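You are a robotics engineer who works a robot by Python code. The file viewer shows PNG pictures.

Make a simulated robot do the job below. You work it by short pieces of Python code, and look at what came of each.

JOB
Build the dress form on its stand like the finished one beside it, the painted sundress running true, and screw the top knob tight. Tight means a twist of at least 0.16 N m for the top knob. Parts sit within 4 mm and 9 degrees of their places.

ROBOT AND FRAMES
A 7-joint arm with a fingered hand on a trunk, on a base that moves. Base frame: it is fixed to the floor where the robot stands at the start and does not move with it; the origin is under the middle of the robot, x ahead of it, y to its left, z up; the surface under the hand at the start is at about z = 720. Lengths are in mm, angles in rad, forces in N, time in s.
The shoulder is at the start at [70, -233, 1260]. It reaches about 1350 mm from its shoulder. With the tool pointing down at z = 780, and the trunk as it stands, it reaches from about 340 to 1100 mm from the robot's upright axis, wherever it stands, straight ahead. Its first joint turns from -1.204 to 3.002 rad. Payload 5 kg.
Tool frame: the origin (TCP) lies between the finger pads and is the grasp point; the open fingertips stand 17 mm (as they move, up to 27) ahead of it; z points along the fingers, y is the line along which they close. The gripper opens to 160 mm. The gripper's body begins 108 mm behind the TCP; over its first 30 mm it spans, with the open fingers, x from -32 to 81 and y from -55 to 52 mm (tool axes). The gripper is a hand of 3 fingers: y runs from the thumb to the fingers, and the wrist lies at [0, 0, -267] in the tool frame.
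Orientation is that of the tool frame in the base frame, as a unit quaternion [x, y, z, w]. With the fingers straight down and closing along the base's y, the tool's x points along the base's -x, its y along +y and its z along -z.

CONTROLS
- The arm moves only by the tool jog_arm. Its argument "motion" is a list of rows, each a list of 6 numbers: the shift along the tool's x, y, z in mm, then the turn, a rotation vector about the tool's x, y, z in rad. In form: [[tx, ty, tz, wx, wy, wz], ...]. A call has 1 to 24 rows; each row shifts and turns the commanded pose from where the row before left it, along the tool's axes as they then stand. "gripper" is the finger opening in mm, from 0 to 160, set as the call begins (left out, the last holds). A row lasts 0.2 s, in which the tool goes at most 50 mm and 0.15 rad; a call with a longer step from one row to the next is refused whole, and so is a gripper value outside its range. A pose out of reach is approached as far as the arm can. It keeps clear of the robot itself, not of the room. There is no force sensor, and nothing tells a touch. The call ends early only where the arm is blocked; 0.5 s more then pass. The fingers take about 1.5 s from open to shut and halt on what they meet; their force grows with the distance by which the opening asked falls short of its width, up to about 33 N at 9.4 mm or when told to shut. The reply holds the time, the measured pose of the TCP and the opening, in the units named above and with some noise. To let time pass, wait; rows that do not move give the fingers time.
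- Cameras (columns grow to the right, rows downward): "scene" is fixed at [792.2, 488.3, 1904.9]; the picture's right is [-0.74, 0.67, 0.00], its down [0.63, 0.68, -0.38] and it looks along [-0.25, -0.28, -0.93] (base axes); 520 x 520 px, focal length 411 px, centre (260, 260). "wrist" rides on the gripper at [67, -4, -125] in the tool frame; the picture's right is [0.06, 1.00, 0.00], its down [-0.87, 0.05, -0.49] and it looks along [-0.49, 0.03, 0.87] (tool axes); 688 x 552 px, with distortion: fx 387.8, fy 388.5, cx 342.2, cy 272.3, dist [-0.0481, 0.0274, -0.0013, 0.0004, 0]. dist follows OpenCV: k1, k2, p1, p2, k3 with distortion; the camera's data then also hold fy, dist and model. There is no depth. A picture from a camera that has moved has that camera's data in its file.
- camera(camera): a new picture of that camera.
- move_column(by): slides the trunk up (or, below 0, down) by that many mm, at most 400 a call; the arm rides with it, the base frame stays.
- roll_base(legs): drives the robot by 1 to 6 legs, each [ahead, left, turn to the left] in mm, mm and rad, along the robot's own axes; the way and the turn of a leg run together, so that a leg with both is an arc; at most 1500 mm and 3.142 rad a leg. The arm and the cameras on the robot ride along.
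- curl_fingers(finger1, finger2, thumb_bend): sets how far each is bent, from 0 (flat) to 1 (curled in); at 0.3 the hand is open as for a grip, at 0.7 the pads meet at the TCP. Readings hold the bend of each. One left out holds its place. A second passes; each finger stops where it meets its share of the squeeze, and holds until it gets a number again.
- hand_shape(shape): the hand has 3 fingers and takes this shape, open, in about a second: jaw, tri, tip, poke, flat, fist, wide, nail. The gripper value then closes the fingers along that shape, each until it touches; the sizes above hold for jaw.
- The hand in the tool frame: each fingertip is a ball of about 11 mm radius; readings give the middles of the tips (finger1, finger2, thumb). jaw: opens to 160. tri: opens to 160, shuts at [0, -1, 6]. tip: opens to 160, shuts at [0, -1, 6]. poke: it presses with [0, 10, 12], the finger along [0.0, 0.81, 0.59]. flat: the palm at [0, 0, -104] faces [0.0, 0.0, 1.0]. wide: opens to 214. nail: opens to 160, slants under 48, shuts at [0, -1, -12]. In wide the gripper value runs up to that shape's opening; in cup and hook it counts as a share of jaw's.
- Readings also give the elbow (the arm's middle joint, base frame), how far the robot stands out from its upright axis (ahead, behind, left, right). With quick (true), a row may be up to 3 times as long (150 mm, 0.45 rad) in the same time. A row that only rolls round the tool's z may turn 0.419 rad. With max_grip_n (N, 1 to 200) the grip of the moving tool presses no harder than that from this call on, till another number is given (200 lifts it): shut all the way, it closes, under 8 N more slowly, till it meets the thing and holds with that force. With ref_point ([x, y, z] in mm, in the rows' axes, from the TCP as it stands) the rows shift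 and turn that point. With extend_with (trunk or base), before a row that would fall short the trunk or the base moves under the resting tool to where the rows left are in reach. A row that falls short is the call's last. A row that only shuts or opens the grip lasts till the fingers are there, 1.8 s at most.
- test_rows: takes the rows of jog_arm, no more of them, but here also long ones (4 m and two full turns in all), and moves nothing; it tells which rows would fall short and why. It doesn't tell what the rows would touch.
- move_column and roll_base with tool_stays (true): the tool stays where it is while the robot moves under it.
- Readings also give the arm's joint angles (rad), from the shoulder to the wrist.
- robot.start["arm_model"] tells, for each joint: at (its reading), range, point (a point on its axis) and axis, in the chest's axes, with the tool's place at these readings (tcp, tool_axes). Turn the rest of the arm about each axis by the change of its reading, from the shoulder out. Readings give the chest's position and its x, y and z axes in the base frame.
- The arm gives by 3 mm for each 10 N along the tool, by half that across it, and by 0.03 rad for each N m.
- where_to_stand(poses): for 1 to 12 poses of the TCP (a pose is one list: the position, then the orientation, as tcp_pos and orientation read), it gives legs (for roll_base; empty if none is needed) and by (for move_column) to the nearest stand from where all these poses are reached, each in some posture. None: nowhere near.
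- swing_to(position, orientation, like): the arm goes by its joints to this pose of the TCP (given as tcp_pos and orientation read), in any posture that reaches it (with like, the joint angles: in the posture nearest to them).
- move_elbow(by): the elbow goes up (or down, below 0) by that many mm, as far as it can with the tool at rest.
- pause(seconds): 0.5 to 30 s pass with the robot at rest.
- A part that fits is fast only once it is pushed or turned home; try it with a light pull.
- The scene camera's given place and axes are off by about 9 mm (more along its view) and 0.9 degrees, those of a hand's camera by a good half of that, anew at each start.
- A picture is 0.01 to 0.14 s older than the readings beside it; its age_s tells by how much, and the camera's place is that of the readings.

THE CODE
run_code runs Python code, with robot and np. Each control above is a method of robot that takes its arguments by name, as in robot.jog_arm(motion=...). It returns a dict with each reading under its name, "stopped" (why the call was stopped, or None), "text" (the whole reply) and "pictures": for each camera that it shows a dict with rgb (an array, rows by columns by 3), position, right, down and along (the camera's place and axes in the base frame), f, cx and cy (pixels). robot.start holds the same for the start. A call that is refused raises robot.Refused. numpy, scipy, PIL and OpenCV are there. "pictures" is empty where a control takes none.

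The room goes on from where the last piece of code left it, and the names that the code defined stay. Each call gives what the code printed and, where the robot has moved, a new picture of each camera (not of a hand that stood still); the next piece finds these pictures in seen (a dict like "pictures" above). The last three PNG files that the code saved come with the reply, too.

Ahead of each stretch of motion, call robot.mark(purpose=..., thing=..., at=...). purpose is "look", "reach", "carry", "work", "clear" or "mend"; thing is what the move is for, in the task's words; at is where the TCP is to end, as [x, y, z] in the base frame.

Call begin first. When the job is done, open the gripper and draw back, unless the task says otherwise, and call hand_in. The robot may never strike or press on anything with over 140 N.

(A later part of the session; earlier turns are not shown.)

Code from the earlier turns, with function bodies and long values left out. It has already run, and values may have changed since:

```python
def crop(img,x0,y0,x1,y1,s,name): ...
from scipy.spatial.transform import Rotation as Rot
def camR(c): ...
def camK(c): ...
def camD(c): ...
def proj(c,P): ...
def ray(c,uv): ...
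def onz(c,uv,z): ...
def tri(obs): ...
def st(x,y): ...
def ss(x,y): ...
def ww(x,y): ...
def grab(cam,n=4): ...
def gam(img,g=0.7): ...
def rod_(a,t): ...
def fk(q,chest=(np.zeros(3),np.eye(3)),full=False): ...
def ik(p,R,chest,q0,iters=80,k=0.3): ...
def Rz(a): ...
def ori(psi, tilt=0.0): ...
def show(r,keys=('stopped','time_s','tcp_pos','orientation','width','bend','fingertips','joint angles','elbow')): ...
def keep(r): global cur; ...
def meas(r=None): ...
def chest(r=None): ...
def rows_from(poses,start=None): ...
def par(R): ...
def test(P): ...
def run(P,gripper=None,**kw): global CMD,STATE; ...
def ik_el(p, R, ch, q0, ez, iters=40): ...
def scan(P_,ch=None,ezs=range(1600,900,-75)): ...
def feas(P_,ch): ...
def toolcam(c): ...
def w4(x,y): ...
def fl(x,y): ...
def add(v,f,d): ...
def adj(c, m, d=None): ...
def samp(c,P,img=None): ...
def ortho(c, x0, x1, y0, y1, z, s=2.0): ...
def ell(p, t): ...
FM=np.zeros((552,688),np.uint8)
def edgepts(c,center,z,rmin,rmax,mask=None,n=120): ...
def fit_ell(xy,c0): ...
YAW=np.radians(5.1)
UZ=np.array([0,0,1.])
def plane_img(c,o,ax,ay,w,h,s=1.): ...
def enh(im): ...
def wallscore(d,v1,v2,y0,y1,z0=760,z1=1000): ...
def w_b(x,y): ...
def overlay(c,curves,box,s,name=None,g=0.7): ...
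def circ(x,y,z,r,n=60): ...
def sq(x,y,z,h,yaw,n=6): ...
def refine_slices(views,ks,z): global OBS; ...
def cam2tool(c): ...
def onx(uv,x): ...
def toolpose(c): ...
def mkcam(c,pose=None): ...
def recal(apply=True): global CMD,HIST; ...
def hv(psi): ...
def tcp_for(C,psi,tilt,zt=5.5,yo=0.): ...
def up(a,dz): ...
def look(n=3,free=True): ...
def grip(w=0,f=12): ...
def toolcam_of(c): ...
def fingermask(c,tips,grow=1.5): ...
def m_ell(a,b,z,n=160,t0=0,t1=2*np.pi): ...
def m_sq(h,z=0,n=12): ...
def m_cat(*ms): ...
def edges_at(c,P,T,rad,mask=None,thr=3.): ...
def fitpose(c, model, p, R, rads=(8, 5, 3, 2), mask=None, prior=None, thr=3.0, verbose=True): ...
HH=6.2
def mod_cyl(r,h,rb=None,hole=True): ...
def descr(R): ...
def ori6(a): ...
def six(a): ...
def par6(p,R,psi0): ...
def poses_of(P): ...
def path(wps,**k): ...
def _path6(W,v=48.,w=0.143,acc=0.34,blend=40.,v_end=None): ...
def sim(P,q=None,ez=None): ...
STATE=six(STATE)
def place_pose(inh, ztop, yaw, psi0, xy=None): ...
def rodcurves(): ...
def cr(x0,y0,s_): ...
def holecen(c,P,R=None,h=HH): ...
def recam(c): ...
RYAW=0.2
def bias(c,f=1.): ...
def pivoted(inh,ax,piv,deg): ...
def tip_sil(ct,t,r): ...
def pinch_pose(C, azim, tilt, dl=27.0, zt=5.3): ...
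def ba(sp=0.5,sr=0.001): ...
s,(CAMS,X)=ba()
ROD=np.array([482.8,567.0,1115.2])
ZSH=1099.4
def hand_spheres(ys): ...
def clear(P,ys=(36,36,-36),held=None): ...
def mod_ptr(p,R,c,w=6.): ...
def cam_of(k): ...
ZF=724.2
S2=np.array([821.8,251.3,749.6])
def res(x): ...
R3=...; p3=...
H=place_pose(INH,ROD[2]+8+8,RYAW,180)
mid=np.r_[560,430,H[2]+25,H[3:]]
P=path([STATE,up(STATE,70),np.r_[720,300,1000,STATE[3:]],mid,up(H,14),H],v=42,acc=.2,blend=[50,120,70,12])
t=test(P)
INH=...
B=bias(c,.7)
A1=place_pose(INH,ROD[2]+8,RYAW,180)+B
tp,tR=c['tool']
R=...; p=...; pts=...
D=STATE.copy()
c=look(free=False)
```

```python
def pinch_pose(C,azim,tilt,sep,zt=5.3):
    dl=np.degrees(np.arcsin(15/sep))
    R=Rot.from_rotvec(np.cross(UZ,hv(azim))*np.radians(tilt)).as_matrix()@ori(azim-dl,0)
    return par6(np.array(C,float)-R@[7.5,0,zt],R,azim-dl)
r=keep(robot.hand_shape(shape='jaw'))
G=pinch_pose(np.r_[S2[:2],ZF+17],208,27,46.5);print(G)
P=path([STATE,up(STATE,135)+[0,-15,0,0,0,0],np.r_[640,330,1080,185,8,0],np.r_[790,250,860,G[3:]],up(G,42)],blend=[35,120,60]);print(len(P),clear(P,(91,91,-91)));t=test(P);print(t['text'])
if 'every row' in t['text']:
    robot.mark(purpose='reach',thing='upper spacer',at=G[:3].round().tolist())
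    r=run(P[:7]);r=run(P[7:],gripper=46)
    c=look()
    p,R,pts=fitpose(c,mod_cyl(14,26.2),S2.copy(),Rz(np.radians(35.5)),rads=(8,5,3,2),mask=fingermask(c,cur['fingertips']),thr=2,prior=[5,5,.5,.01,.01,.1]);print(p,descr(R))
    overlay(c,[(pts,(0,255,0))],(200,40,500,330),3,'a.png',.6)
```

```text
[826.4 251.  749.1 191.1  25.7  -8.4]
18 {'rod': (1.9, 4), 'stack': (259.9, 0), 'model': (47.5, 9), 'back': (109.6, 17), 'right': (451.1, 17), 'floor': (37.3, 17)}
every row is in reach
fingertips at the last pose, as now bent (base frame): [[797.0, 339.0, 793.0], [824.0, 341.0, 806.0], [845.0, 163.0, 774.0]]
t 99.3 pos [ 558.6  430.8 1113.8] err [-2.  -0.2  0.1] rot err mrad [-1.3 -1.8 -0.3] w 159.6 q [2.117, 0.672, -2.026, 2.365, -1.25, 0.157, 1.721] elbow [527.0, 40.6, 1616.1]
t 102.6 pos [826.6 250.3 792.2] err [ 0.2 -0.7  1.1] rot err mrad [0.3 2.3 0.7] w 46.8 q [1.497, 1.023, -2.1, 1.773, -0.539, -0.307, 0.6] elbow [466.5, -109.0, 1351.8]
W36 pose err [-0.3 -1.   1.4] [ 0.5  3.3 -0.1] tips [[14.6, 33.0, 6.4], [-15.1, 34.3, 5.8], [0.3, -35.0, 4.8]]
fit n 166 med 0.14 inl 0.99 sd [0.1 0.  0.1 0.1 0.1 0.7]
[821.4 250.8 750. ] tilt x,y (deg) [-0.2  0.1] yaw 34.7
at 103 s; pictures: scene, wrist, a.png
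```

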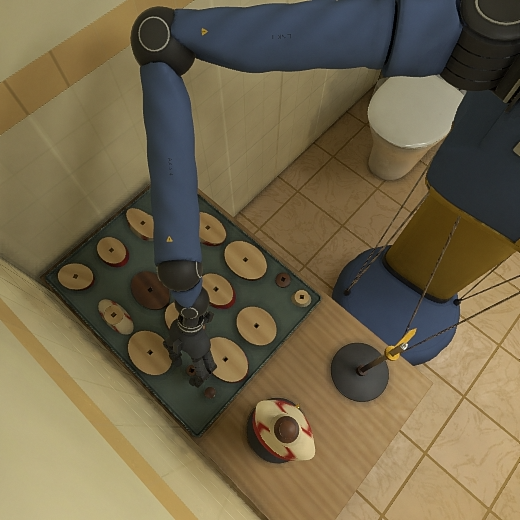

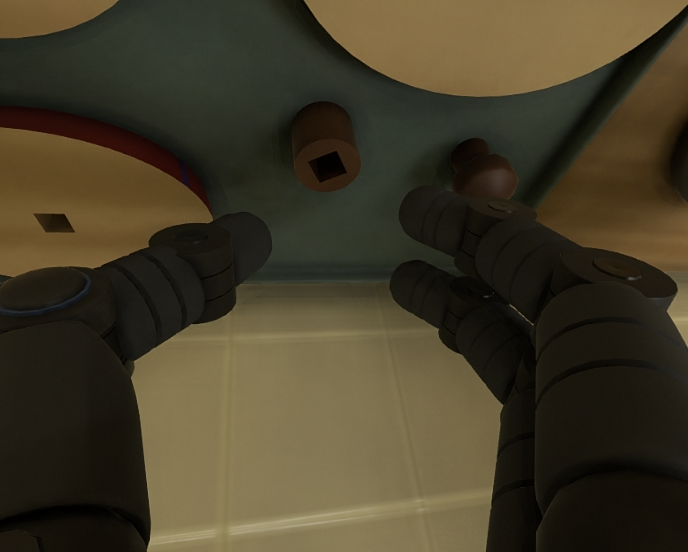

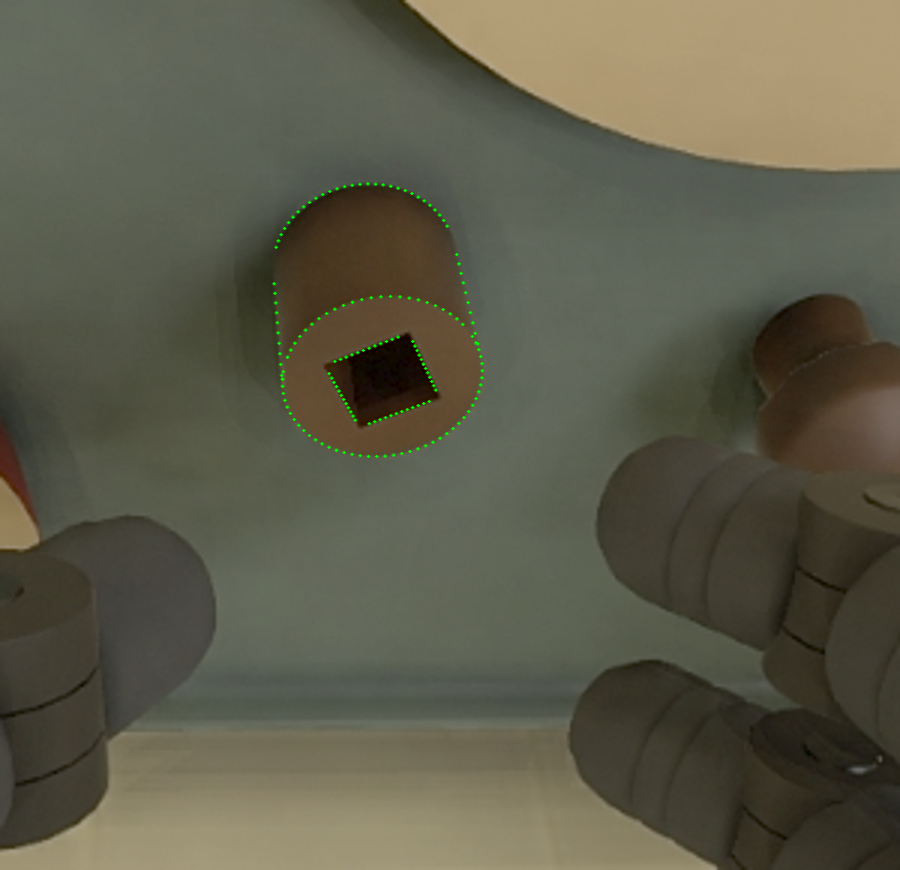

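```python
G=pinch_pose(np.r_[p[:2],ZF+17],208,27,46.5);G[:3]+=[0,.5,-.8]
r=run(path([STATE,G],v=26),max_grip_n=14)
r=keep(robot.curl_fingers(finger1=0.72,thumb_bend=0.72));print(r['fingertips'],r['bend'],r['tcp_pos'])
c=look(free=False);tp,tR=c['tool']
p,R,pts=fitpose(c,mod_cyl(14,26.2),p,R,rads=(12,8,5,3,2),mask=fingermask(c,cur['fingertips'],-1),thr=2);print(p,descr(R))
INH=(tR.T@(p-tp),tR.T@R);print(INH[0],INH[1][:,2].round(3).tolist(),[(R.T@(tp+tR@np.array(t)-p)).round(1).tolist() for t in cur['fingertips']])
overlay(c,[(pts,(0,255,0))],(220,130,480,330),4,'a.png',.55)
```

```text
t 103.8 pos [826.2 251.4 749.6] err [0.2 0.4 1.3] rot err mrad [-1.9  2.6  0.1] w 46.8 q [1.426, 0.993, -2.096, 1.719, -0.478, -0.312, 0.569] elbow [474.3, -98.9, 1328.9]
[[15.5, 25.8, 8.0], [-15.1, 34.3, 5.8], [-0.3, -17.4, 5.8]] [0.62, 0.59, 0.68] [825.2, 251.2, 749.9]
W37 pose err [-1.5  0.4  1.7] [ 1.3  1.7 -0.3] tips [[15.5, 25.8, 8.0], [-15.1, 34.3, 5.8], [-0.3, -17.4, 5.8]]
fit n 78 med 0.39 inl 0.76 sd [0.2 0.1 0.2 0.3 0.3 1.3]
[821.2 251.5 750.7] tilt x,y (deg) [  5.2 -15.5] yaw 16.0
[ 2.7  0.8 -1.9] [-0.462, -0.138, -0.876] [[-4.8, 23.2, -18.0], [22.1, 31.6, -3.1], [4.6, -19.2, -2.9]]
at 105 s; pictures: scene, wrist, a.png
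```

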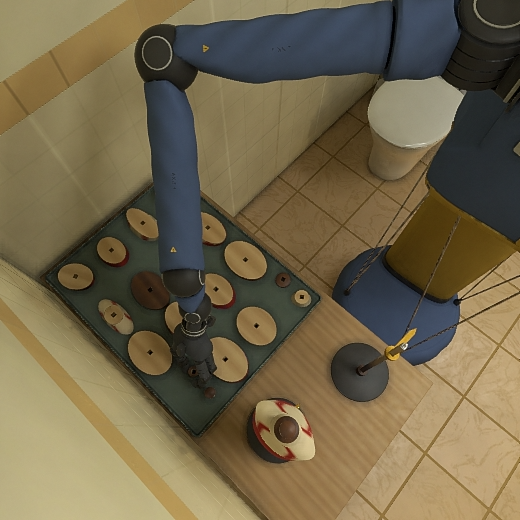

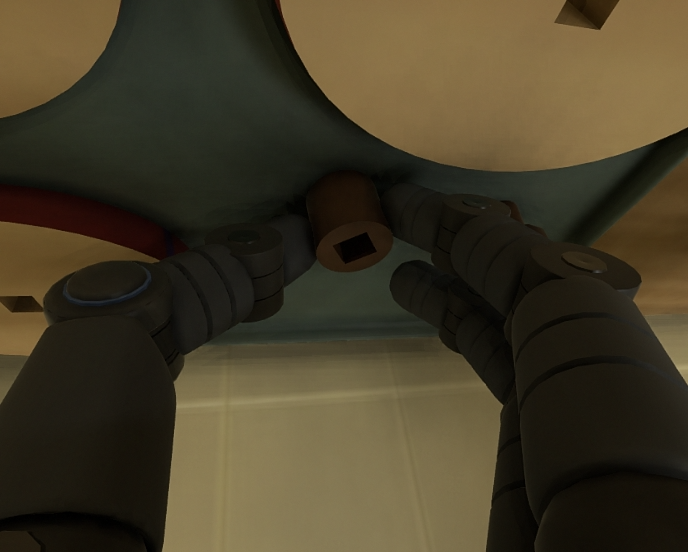

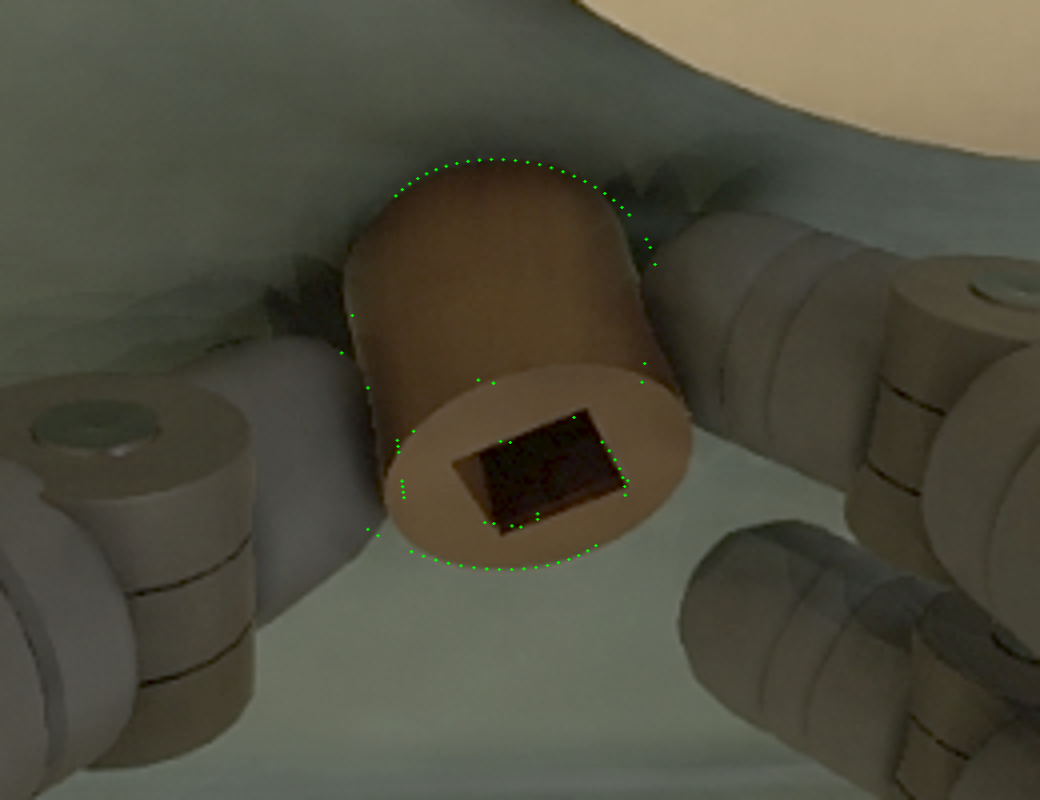

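```python
def score(c,model,p,R,mask,thr=2):
    P,T=model(p,R,c);Pw=P@R.T+p;E,N,ok=edges_at(c,Pw,T@R.T,2,mask,thr);d=np.abs(((proj(c,Pw)-E)*N).sum(1));return int(np.sum(ok&(d<.6)))
def fitmulti(c,model,p,R,shifts,mask=None,thr=2,prior=None,rads=(6,4,3,2)):
    best=None
    for sft in shifts:
        try: p2,R2,pts=fitpose(c,model,p+sft,R,rads=rads,mask=mask,thr=thr,prior=prior,verbose=False)
        except Exception as e: continue
        sc=score(c,model,p2,R2,mask,thr)
        if best is None or sc>best[0]:best=(sc,p2,R2)
    return fitpose(c,model,best[1],best[2],rads=(3,2),mask=mask,thr=thr,prior=prior)
def shifts_tool(tR,xs=(0,),ys=(0,),zs=(0,)): return [tR@[x,y,0]*[1,1,0]+[0,0,z] for x in xs for y in ys for z in zs]
p,R,pts=fitmulti(c,mod_cyl(14,26.2),np.array([821.4,250.8,750.]),Rz(np.radians(34.7)),shifts_tool(tR,(-2,1),(0,2,4,6)));print(p,descr(R))
INH=(tR.T@(p-tp),tR.T@R);print(INH[0],INH[1][:,2].round(3).tolist(),[(R.T@(tp+tR@np.array(t)-p)).round(1).tolist() for t in cur['fingertips']])
overlay(c,[(pts,(0,255,0))],(220,130,480,330),4,'a.png',.55)
H=place_pose(INH,ROD[2]+26+12,RYAW+90,250);print(H)
P=path([STATE,up(STATE,70),np.r_[660,340,1080,H[3]-15,H[4:]],np.r_[540,480,H[2]+20,H[3:]],H],blend=[50,120,50]);print(len(P),clear(P,(26,34,-17)));print(test(np.vstack([P,[up(H,-100)],[up(H,-350)]]))['text'])
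```

```text
fit n 167 med 0.17 inl 0.98 sd [0.1 0.  0.1 0.1 0.1 0.7]
[819.  257.5 751.3] tilt x,y (deg) [-2.1  3.6] yaw 35.2
[ 3.7  7.2 -2. ] [-0.402, 0.215, -0.89] [[2.7, 22.1, -9.6], [29.4, 15.6, 6.5], [-3.2, -23.6, -10.6]]
[ 490.8  568.  1151.4  245.8   24.3  -12.4]
17 {'rod': (21.2, 16), 'stack': (363.1, 5), 'model': (87.1, 8), 'back': (109.3, 0), 'right': (455.4, 0), 'floor': (21.0, 0)}
every row is in reach
fingertips at the last pose, as now bent (base frame): [[460.0, 569.0, 794.0], [467.0, 596.0, 810.0], [505.0, 563.0, 793.0]]
at 105 s; pictures: scene, wrist, a.png
```

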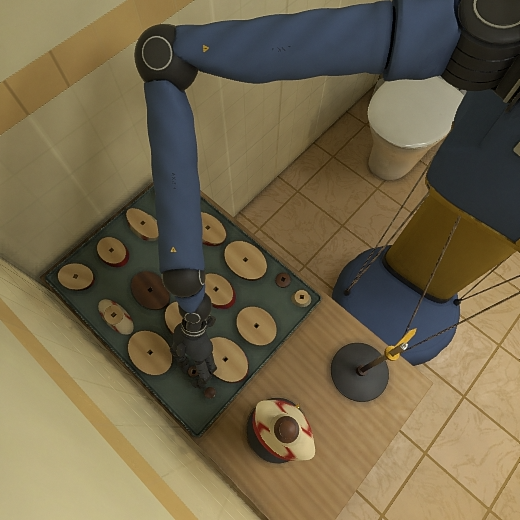

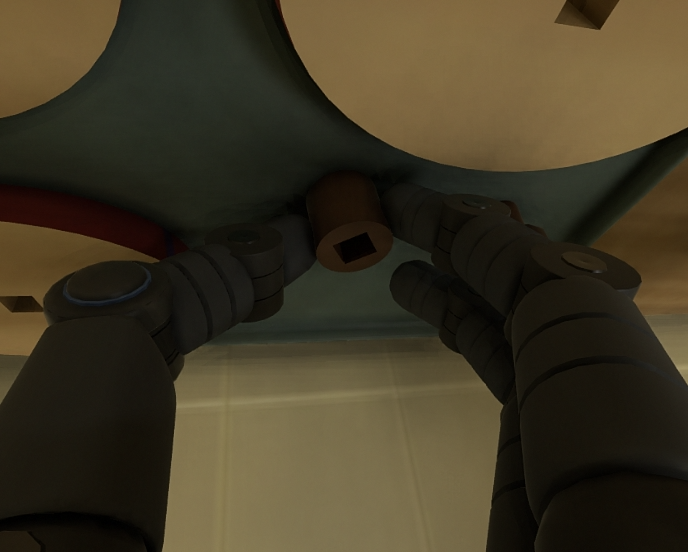

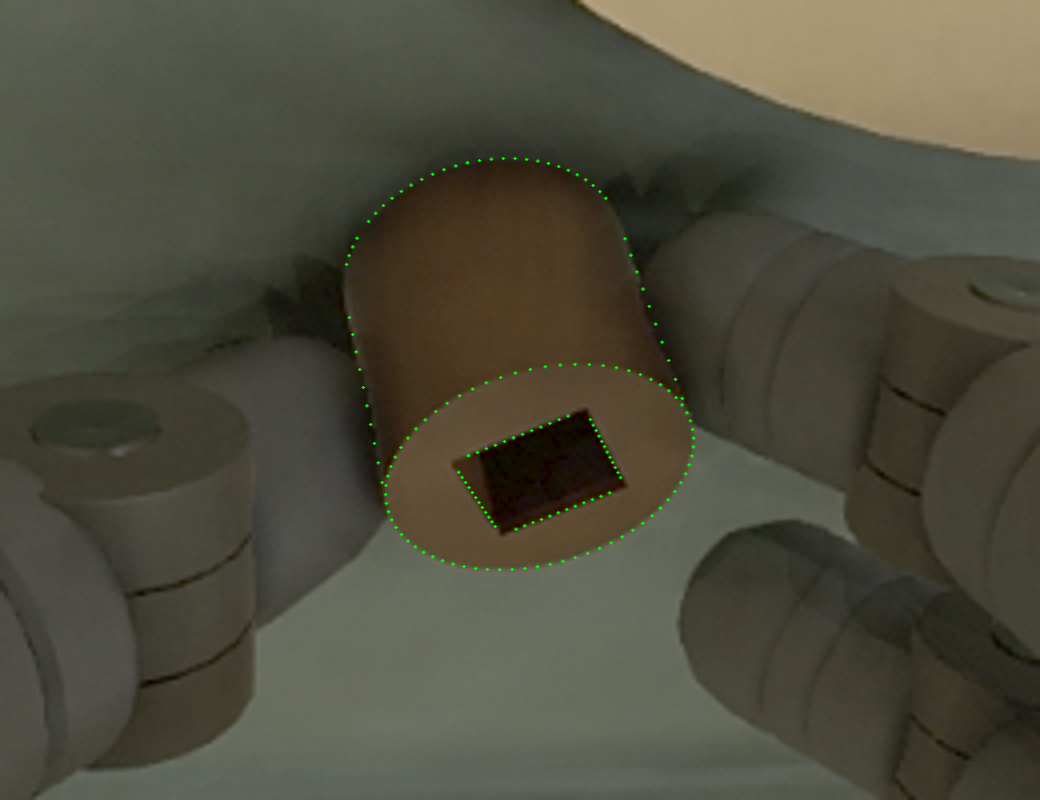

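```python
robot.mark(purpose='carry',thing='upper spacer',at=[490,568,800])
r=run(P)
c=look();tp,tR=c['tool']
p,R,pts=fitmulti(c,mod_cyl(14,26.2),tp+tR@INH[0],tR@INH[1],shifts_tool(tR,(-1.5,0,1.5),(-1.5,0,1.5)));print(p,descr(R),'bottom',p-26.2*R[:,2])
INH=(tR.T@(p-tp),tR.T@R);print(INH[0],INH[1][:,2].round(3).tolist())
def rodcurves(): return [(circ(*ROD,2.7,16),(0,255,255)),(sq(ROD[0],ROD[1],ZSH,4.6,np.radians(RYAW)),(255,0,0)),(sq(ROD[0],ROD[1],ZSH-40,5.5,np.radians(RYAW)),(255,0,0))]
overlay(c,[(pts,(0,255,0))]+rodcurves(),(200,20,480,300),4,'a.png',.7)
```

```text
t 109.6 pos [ 489.9  568.6 1151.1] err [-0.9  0.6 -0.3] rot err mrad [-0.3  1.6  2.3] w 30.4 q [1.969, 0.784, -1.833, 2.461, -0.911, 0.075, 0.77] elbow [526.1, -13.2, 1552.8]
W38 pose err [-1.3  0.2 -0.4] [-1.1  1.3  0.7] tips [[14.5, 24.6, 8.5], [-15.1, 34.3, 5.8], [0.9, -18.3, 6.8]]
fit n 165 med 0.11 inl 0.97 sd [0.  0.1 0.1 0.1 0.1 0.7]
[ 482.5  567.1 1152.6] tilt x,y (deg) [-0.  -0.3] yaw 90.1 bottom [ 482.5  567.3 1126.4]
[ 3.3  6.3 -1.9] [-0.395, 0.215, -0.893]
at 110 s; pictures: scene, wrist, a.png
```

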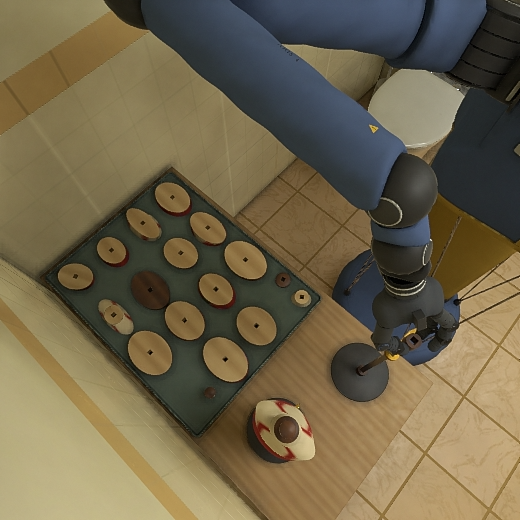

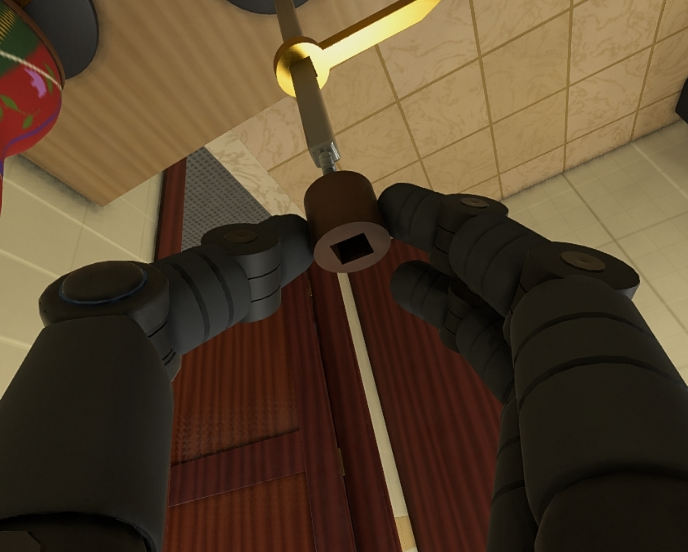

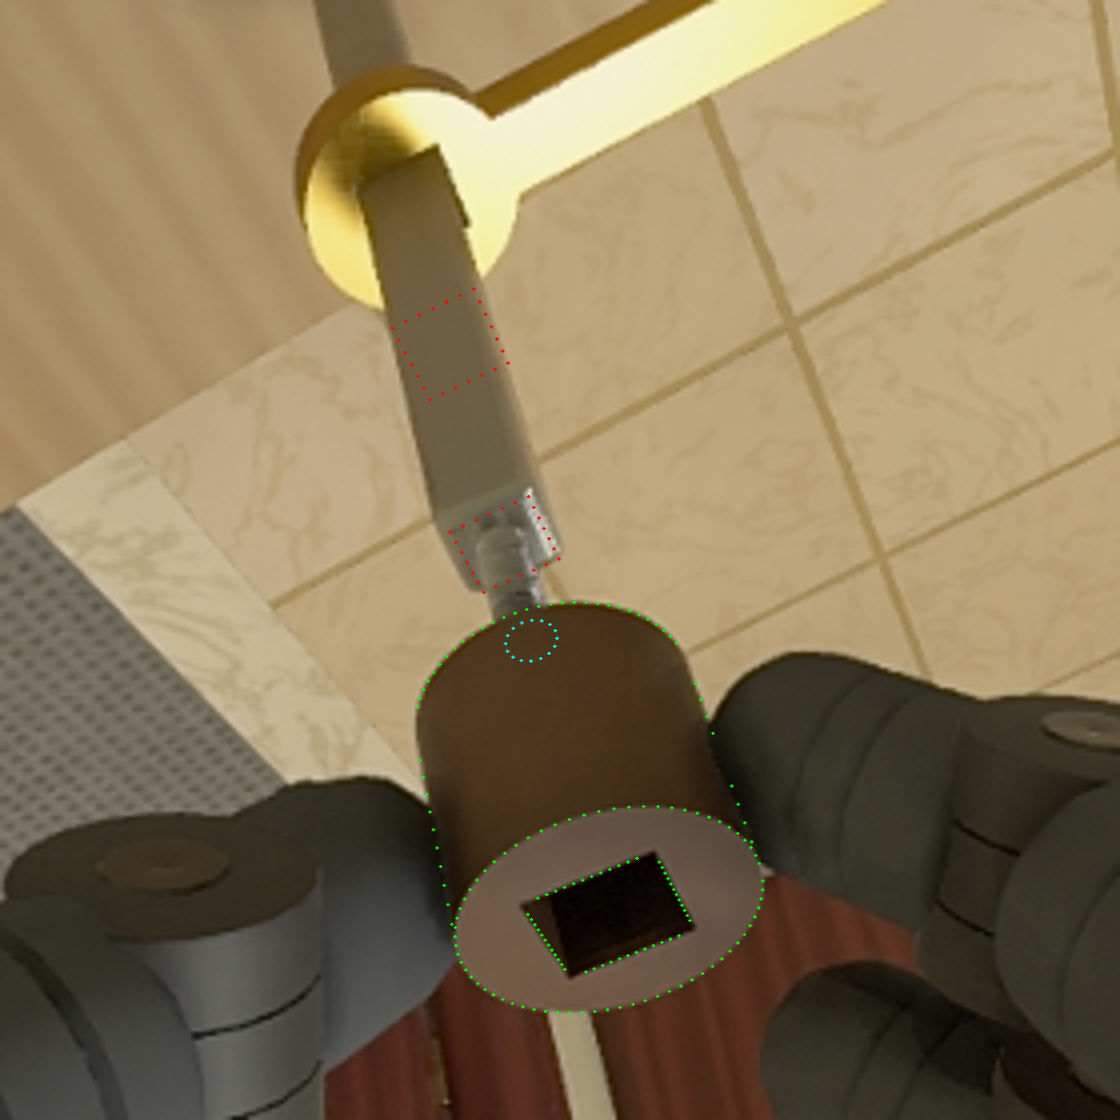

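```python
def lean_more(inh,deg,depth):
    t1,t2,t3=map(np.array,cur['fingertips']);ax=(t1-t3)/np.linalg.norm(t1-t3);piv=inh[0]-inh[1][:,2]*depth
    a=pivoted(inh,ax,piv,deg);b=pivoted(inh,ax,piv,-deg)
    return a if (a[1][0,2]<b[1][0,2])==(deg>=0) else b
B=bias(c,.4);B[2]=0
A0=place_pose(INH,ROD[2]+26+3,RYAW+90,STATE[3])+B
P1=[up(A0,d) for d in(0,-7,-13,-18,-23,-29,-37)]
P2=[place_pose(lean_more(INH,4*f,10),z,RYAW+90,STATE[3])+B for f,z in((.2,1097),(.5,1084),(.8,1071),(1,1059),(1,1050),(1,1042),(1,1033),(1,1023),(1,1012),(1,1002))]
P=np.array(P1+P2);print(clear(P,(25,34,-18)),test(P)['text'])
r=run(P)
c=look(free=False);tp,tR=c['tool'];I2=lean_more(INH,4,10)
p,R,pts=fitmulti(c,mod_cyl(14,26.2,hole=False),tp+tR@I2[0],tR@I2[1],shifts_tool(tR,(0,),(0,),(0,2)),prior=[9,9,9,.3,.3,.001]);print(p,descr(R),tR.T@(p-tp))
overlay(c,[(pts,(0,255,0))],(150,20,550,400),3,'a.png',.7)
```

```text
{'rod': (3.6, 3), 'stack': (214.8, 16), 'model': (123.0, 13), 'back': (378.8, 6), 'right': (711.8, 10), 'floor': (256.4, 16)} every row is in reach
fingertips at the last pose, as now bent (base frame): [[460.0, 569.0, 993.0], [466.0, 595.0, 1010.0], [506.0, 563.0, 991.0]]
t 113.5 pos [ 489.3  568.5 1001.2] err [-1.   1.2  0.8] rot err mrad [-1.5  1.9  2.9] w 30.5 q [1.677, 0.81, -1.955, 2.41, -0.768, -0.223, 0.497] elbow [544.7, -17.1, 1427.2]
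W39 pose err [-0.6  0.7  0.6] [-0.8  1.6  2.2] tips [[14.8, 23.7, 7.8], [-15.1, 34.3, 5.8], [0.3, -19.9, 5.7]]
fit n 108 med 0.07 inl 0.92 sd [0.  0.1 0.1 0.1 0.1 0.1]
[ 483.5  567.2 1002.8] tilt x,y (deg) [-0.1 -1.6] yaw 90.3 [ 2.6  5.7 -2. ]
at 114 s; pictures: scene, wrist, a.png
```

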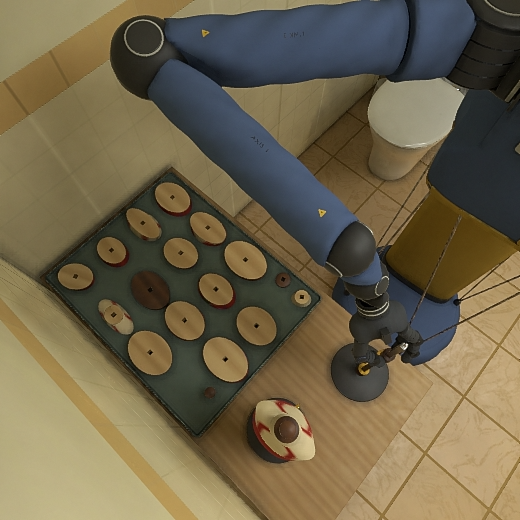

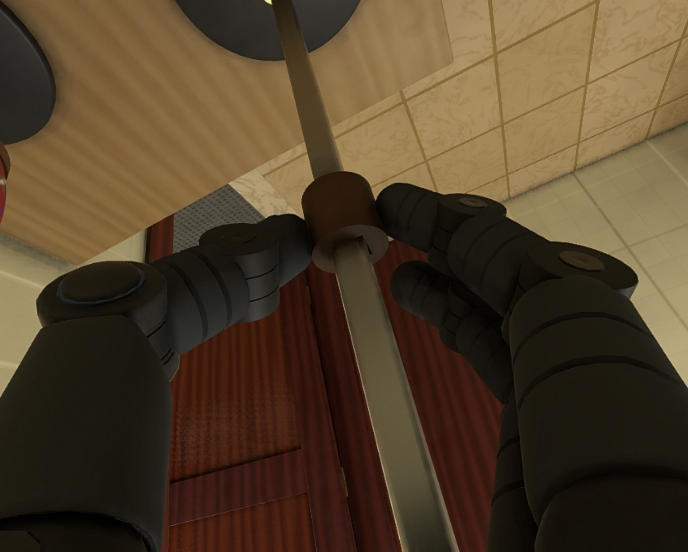

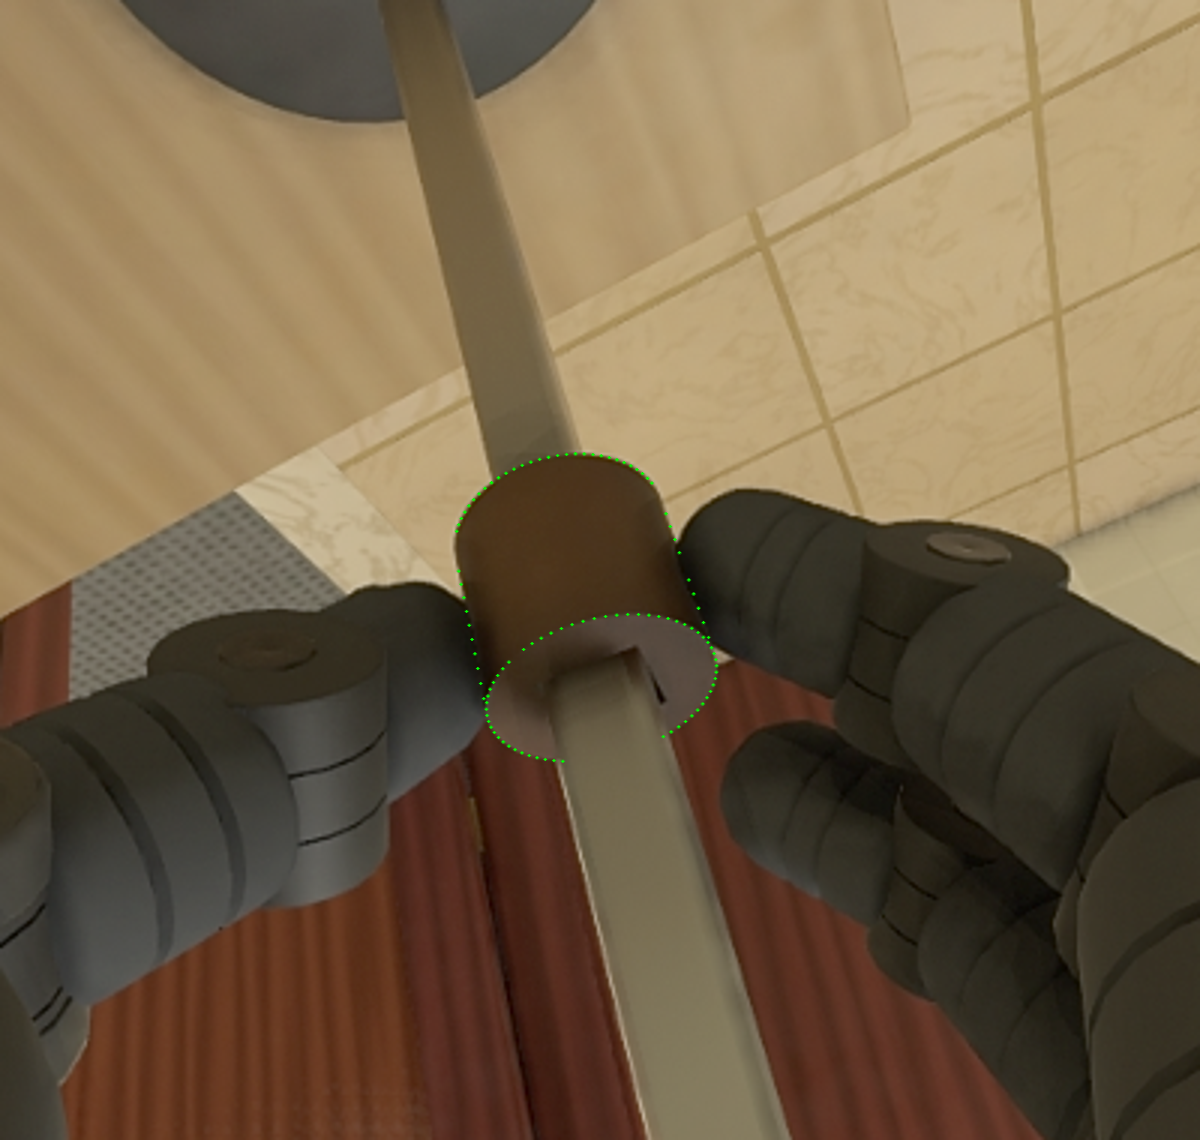

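```python
D=STATE.copy();D[2]=798.0;D[0]-=.5;D[1]-=.2
r=run(path([STATE,D],v=30,acc=.34,v_end=.2))
c=look(free=False);tp,tR=c['tool']
p,R,pts=fitmulti(c,mod_cyl(14,26.2,hole=False),tp+tR@I2[0],tR@I2[1],shifts_tool(tR,(0,),(0,-1),(0,2)),prior=[9,9,9,.3,.3,.001]);print(p,descr(R),tR.T@(p-tp))
overlay(c,[(pts,(0,255,0)),(mod_ptr(0,0,0)[0]+[ROD[0],ROD[1],773.7],(0,255,255))],(150,20,600,400),3,'a.png',.6)
def mod_slice(a,b,ab=None,bb=None,h=20.,hole=True,bottom=True):
    def f(p,R,c):
        e=R.T@(c['position']-p);ms=[m_ell(a,b,0,200)]
        if hole:ms.append(m_sq(HH))
        if bottom and ab:
            P,T=m_ell(ab,bb,-h,120);Pt,_=m_ell(a,b,0,120);n=np.cross(T,Pt-P);n/=np.linalg.norm(n,axis=1)[:,None];v=e-P;v/=np.linalg.norm(v,axis=1)[:,None];k=(n*v).sum(1)>.15
            ms.append((P[k],T[k]))
        return m_cat(*ms)
    return f
for v in('W4','W5'):
    cc=dict(CAMS[v]);cc.pop('_f',None);best=[]
    for a in(67,68,69,70):
        for b in(48,49,50):
            p2,R2,_=fitpose(cc,mod_slice(a,b,a,b,10),X['8'].copy(),Rz(YAW),rads=(3,2),mask=FM,thr=2,prior=[3,3,.3,.002,.002,.1],verbose=False);best.append((score(cc,mod_slice(a,b,a,b,10),p2,R2,FM),a,b,p2.round(1).tolist(),descr(R2)))
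    print(v,sorted(best)[-3:])
```

```text
t 119.0 pos [489.2 566.7 798.5] err [-0.6 -0.4  0.5] rot err mrad [-1.5  1.9  2.9] w 30.4 q [1.358, 0.77, -2.061, 2.194, -0.539, -0.377, 0.145] elbow [544.1, -3.5, 1284.9]
W40 pose err [-0.3 -0.2  0.4] [-1.4  1.7  2.5] tips [[14.8, 23.7, 7.8], [-15.1, 34.3, 5.8], [0.3, -19.9, 5.7]]
fit n 105 med 0.09 inl 0.91 sd [0.  0.1 0.1 0.1 0.1 0.1]
[482.9 566.9 800.2] tilt x,y (deg) [-0.5 -0.4] yaw 90.3 [ 2.2  6.2 -1.5]
W4 [(295, 69, 50, [769.7, -14.7, 731.3], 'tilt x,y (deg) [0.8 0.2] yaw 0.2'), (297, 69, 49, [768.9, -14.8, 731.6], 'tilt x,y (deg) [0.3 0.3] yaw 0.2'), (298, 69, 48, [768.0, -14.9, 732.0], 'tilt x,y (deg) [-0.1  0.3] yaw 0.2')]
W5 [(294, 69, 49, [767.7, -16.7, 732.5], 'tilt x,y (deg) [ 0.5 -0.4] yaw 3.1'), (294, 69, 50, [768.5, -17.0, 732.1], 'tilt x,y (deg) [ 0.9 -0.3] yaw 3.7'), (294, 70, 50, [769.6, -17.7, 731.5], 'tilt x,y (deg) [ 0.9 -0.7] yaw 5.1')]
at 119 s; pictures: scene, wrist, a.png
```

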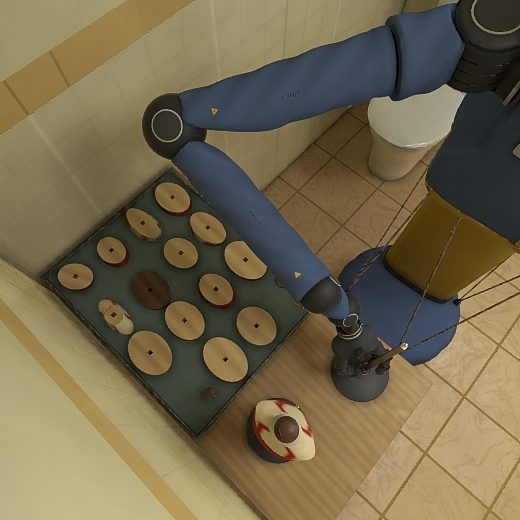

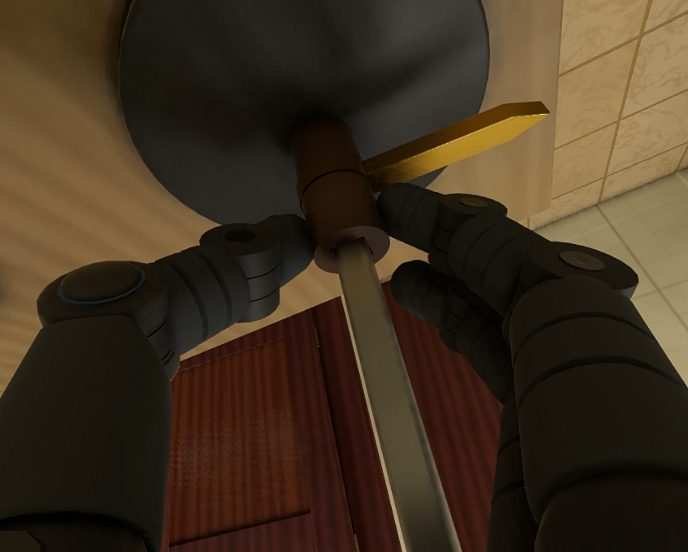

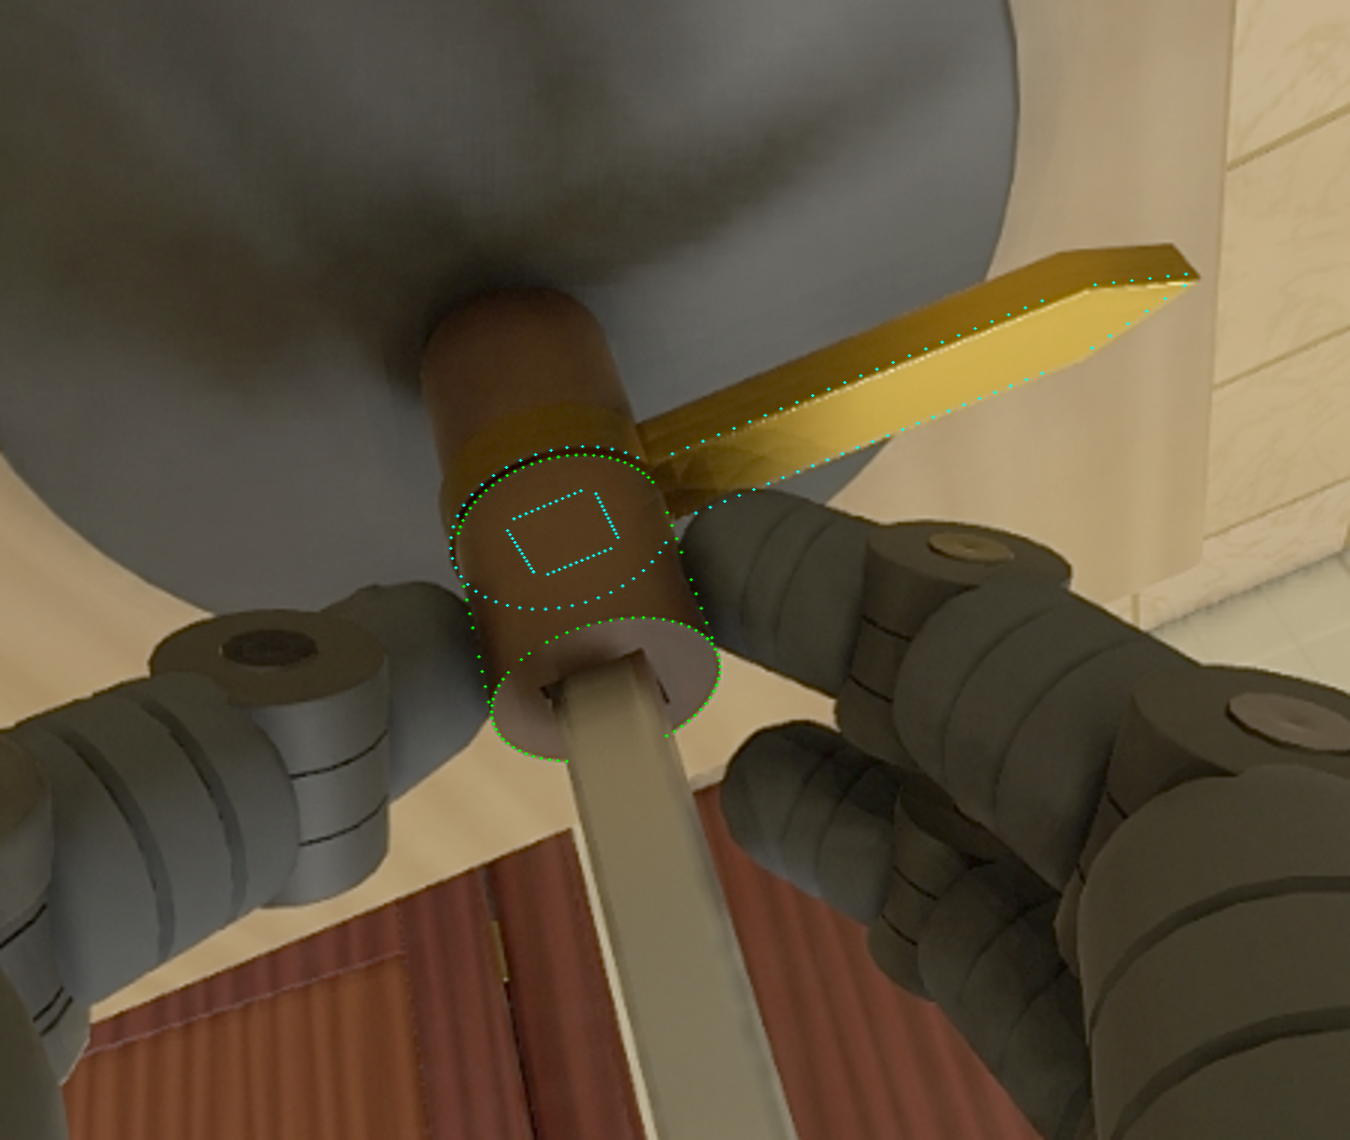

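```python
STACK=[800.,15.]
def leave_to(Hv,w,back=80,via=None,rise=35,hold=3,ys=None):
    h=hv(STATE[3]-STATE[5]*2)
    wps=[STATE,STATE+np.r_[h*back+[0,0,rise],0,0,0]]+(via or [])+[Hv]
    P=np.vstack([[STATE]*hold,path(wps,blend=[40]+[110]*(len(wps)-3)+[60])]);y=w/2+11
    cl=clear(P[hold:],ys or (y,y,-y));t=test(P);print(len(P),cl,t['text'])
    return P,('every row' in t['text'])
PL=np.array([766.5,-16,734.]);G=pinch_pose(np.r_[PL[:2],ZF+12],274,27,118,zt=6.5);print(G)
P,ok=leave_to(up(G,40),116,via=[np.r_[700,100,860,G[3:]]])
if ok:
    robot.mark(purpose='clear',thing='upper spacer',at=[485,487,833])
    robot.mark(purpose='reach',thing='brown plate',at=G[:3].round().tolist())
    r=run(P,gripper=116)
    c=look();mk=fingermask(c,cur['fingertips']);best=[]
    for a in(68,68.5,69,69.5,70):
        for b in(48,48.5,49,49.5,50):
            m=mod_slice(a,b,a,b,10);p2,R2,_=fitpose(c,m,PL.copy(),Rz(np.radians(4)),rads=(8,4,2),mask=mk,thr=2,prior=[5,5,.3,.002,.002,.1],verbose=False);best.append((score(c,m,p2,R2,mk),a,b,p2.round(1).tolist(),descr(R2)))
    print(sorted(best)[-4:]);_,a,b,_,_=max(best);MPL=mod_slice(a,b,a,b,10)
    p,R,pts=fitpose(c,MPL,PL.copy(),Rz(np.radians(4)),rads=(8,4,2),mask=mk,thr=2,prior=[5,5,.3,.002,.002,.1]);print(p,descr(R))
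    overlay(c,[(pts,(0,255,0))],(0,0,688,400),2,'a.png',.6)
```

```text
[767.2 -12.3 745.4 267.5  26.8  -3.3]
19 {'rod': (15.7, 0), 'stack': (31.4, 0), 'model': (109.3, 0), 'back': (130.9, 15), 'right': (124.4, 15), 'floor': (39.0, 15)} every row is in reach
fingertips at the last pose, as now bent (base frame): [[742.0, -22.0, 774.0], [734.0, 5.0, 790.0], [786.0, -11.0, 780.0]]
t 124.5 pos [766.7 -12.4 785.7] err [-0.5 -0.1  0.3] rot err mrad [ 0.5  1.1 -1.7] w 118.0 q [1.595, 1.171, -2.231, 1.321, -0.798, 0.604, -1.108] elbow [404.0, -164.4, 1360.9]
W41 pose err [-1.3 -0.2  0.2] [ 1.4  1.3 -1.6] tips [[14.6, 68.7, 6.2], [-15.8, 68.7, 5.8], [0.1, -70.6, 4.9]]
[(208, 69, 48.5, [765.4, -14.6, 732.3], 'tilt x,y (deg) [-0.1  0.2] yaw 0.9'), (209, 68, 48, [765.4, -15.9, 733.7], 'tilt x,y (deg) [-0.1  0.1] yaw 0.9'), (209, 68.5, 48.5, [765.4, -14.9, 732.5], 'tilt x,y (deg) [-0.1 -0. ] yaw 0.9'), (209, 69, 49, [765.3, -13.8, 731.2], 'tilt x,y (deg) [-0.1 -0.1] yaw 0.9')]
fit n 211 med 0.16 inl 0.99 sd [0.  0.  0.1 0.1 0.1 0.1]
[765.3 -13.8 731.2] tilt x,y (deg) [-0.1 -0.1] yaw 0.9
at 125 s; pictures: scene, wrist, a.png
```

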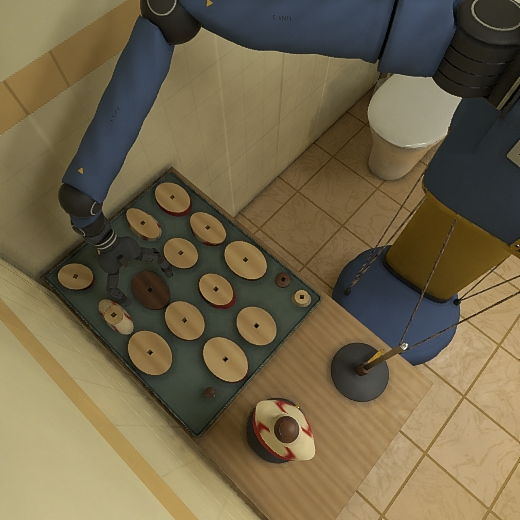

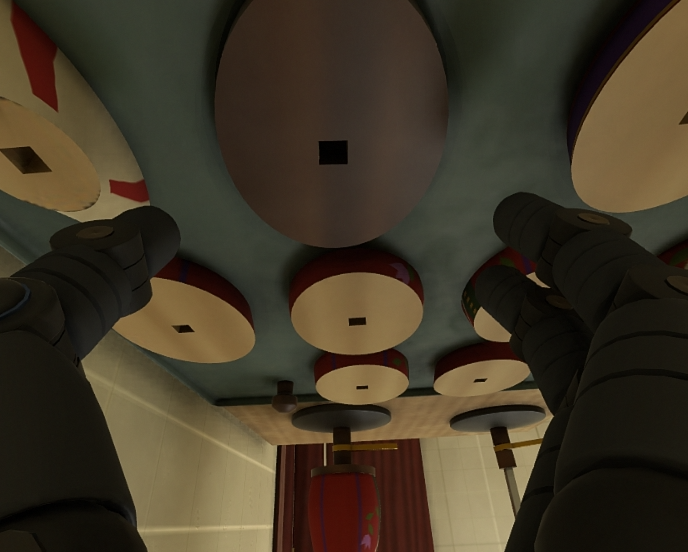

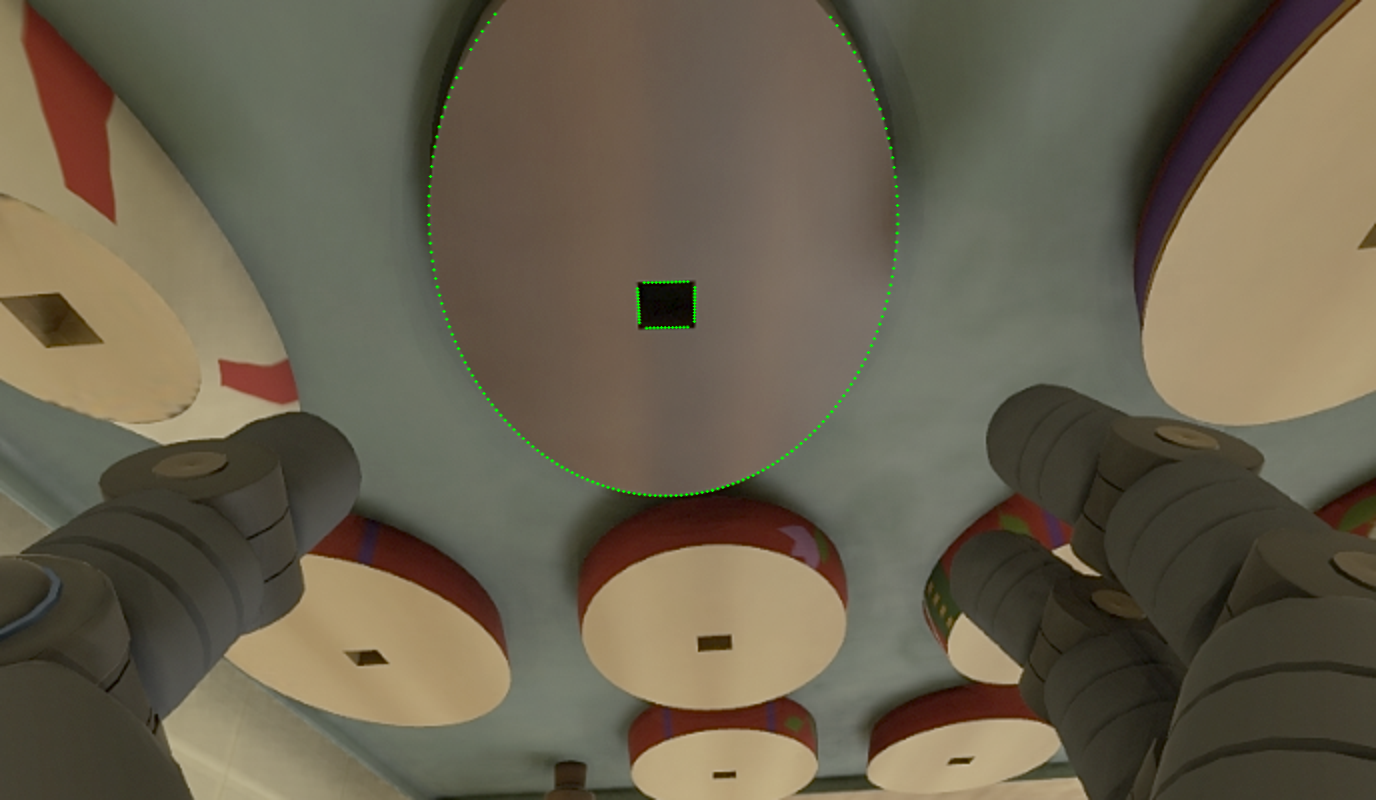

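```python
MPL=mod_slice(68,48,68,48,10)
p,R,pts=fitpose(c,MPL,np.array([765.4,-15.9,733.8]),Rz(np.radians(.9)),rads=(4,2),mask=mk,thr=2,prior=[5,5,.3,.002,.002,.1]);print(p,descr(R))
def yaw_of(R): return np.degrees(np.arctan2(R[1,0]-R[0,1],R[0,0]+R[1,1]))
def inhand(c,model,p,R,wide=True,prior=None):
    tp,tR=c['tool'];mk=fingermask(c,cur['fingertips'],0)
    sh=shifts_tool(tR,(-2,0,2) if wide else(0,),(-2,0,2,4,6) if wide else(0,))
    p,R,pts=fitmulti(c,model,p,R,sh,mask=mk,prior=prior,rads=(10,6,4,3,2))
    inh=(tR.T@(p-tp),tR.T@R);print(p,descr(R),'in tool',inh[0],inh[1][:,2].round(3).tolist(),'tips',[(R.T@(tp+tR@np.array(t)-p)).round(1).tolist() for t in cur['fingertips']])
    return p,R,pts,inh
G=pinch_pose(np.r_[p[:2],ZF+11.6],270+yaw_of(R),27,116,zt=5.8)+bias(c,.5);print(G)
r=run(path([STATE,G],v=22,v_end=.25),max_grip_n=18)
c=look(free=False);tp,tR=c['tool'];print('tip heights',[round((tp+tR@t)[2]-ZF,1) for t in np.array(cur['fingertips'])])
r=keep(robot.curl_fingers(finger1=0.55,thumb_bend=0.55));print(r['fingertips'],r['bend'],r['tcp_pos'])
c=look(free=False)
p,R,pts,INH=inhand(c,MPL,p,R)
overlay(c,[(pts,(0,255,0))],(0,0,688,400),2,'a.png',.6)
```

```text
fit n 212 med 0.10 inl 0.99 sd [0.  0.  0.1 0.1 0.1 0.1]
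[765.4 -15.9 733.7] tilt x,y (deg) [-0.1  0.1] yaw 0.9
[766.9 -11.8 744.2 264.2  26.8  -3.4]
t 126.0 pos [766.8 -12.1 746. ] err [-0.1 -0.3  1.8] rot err mrad [ -0.9 -10.    0.3] w 117.9 q [1.501, 1.162, -2.192, 1.297, -0.71, 0.578, -1.049] elbow [402.3, -161.5, 1338.1]
W42 pose err [-0.9 -0.8  2.4] [ 0.3 -9.1  0.9] tips [[14.6, 68.7, 6.2], [-15.8, 68.7, 5.8], [0.1, -70.6, 4.9]]
tip heights [np.float64(13.7), np.float64(27.8), np.float64(14.5)]
[[13.9, 63.8, 5.1], [-15.8, 68.7, 5.8], [-0.1, -47.0, 5.9]] [0.43, 0.41, 0.54] [766.9, -12.0, 747.4]
W43 pose err [ 0.6 -0.1  3.1] [-0.2 -8.9 -1.9] tips [[13.9, 63.8, 5.1], [-15.8, 68.7, 5.8], [-0.1, -47.0, 5.9]]
fit n 256 med 0.13 inl 0.94 sd [0.  0.  0.  0.  0.1 0.1]
[758.5 -13.7 734.2] tilt x,y (deg) [-0.1  0.1] yaw 1.2 in tool [ 8.6  8.2 10.8] [-0.452, 0.052, -0.891] tips [[-55.9, -0.5, 5.6], [-56.8, 26.6, 18.6], [55.8, -1.3, 5.4]]
at 127 s; pictures: scene, wrist, a.png
```

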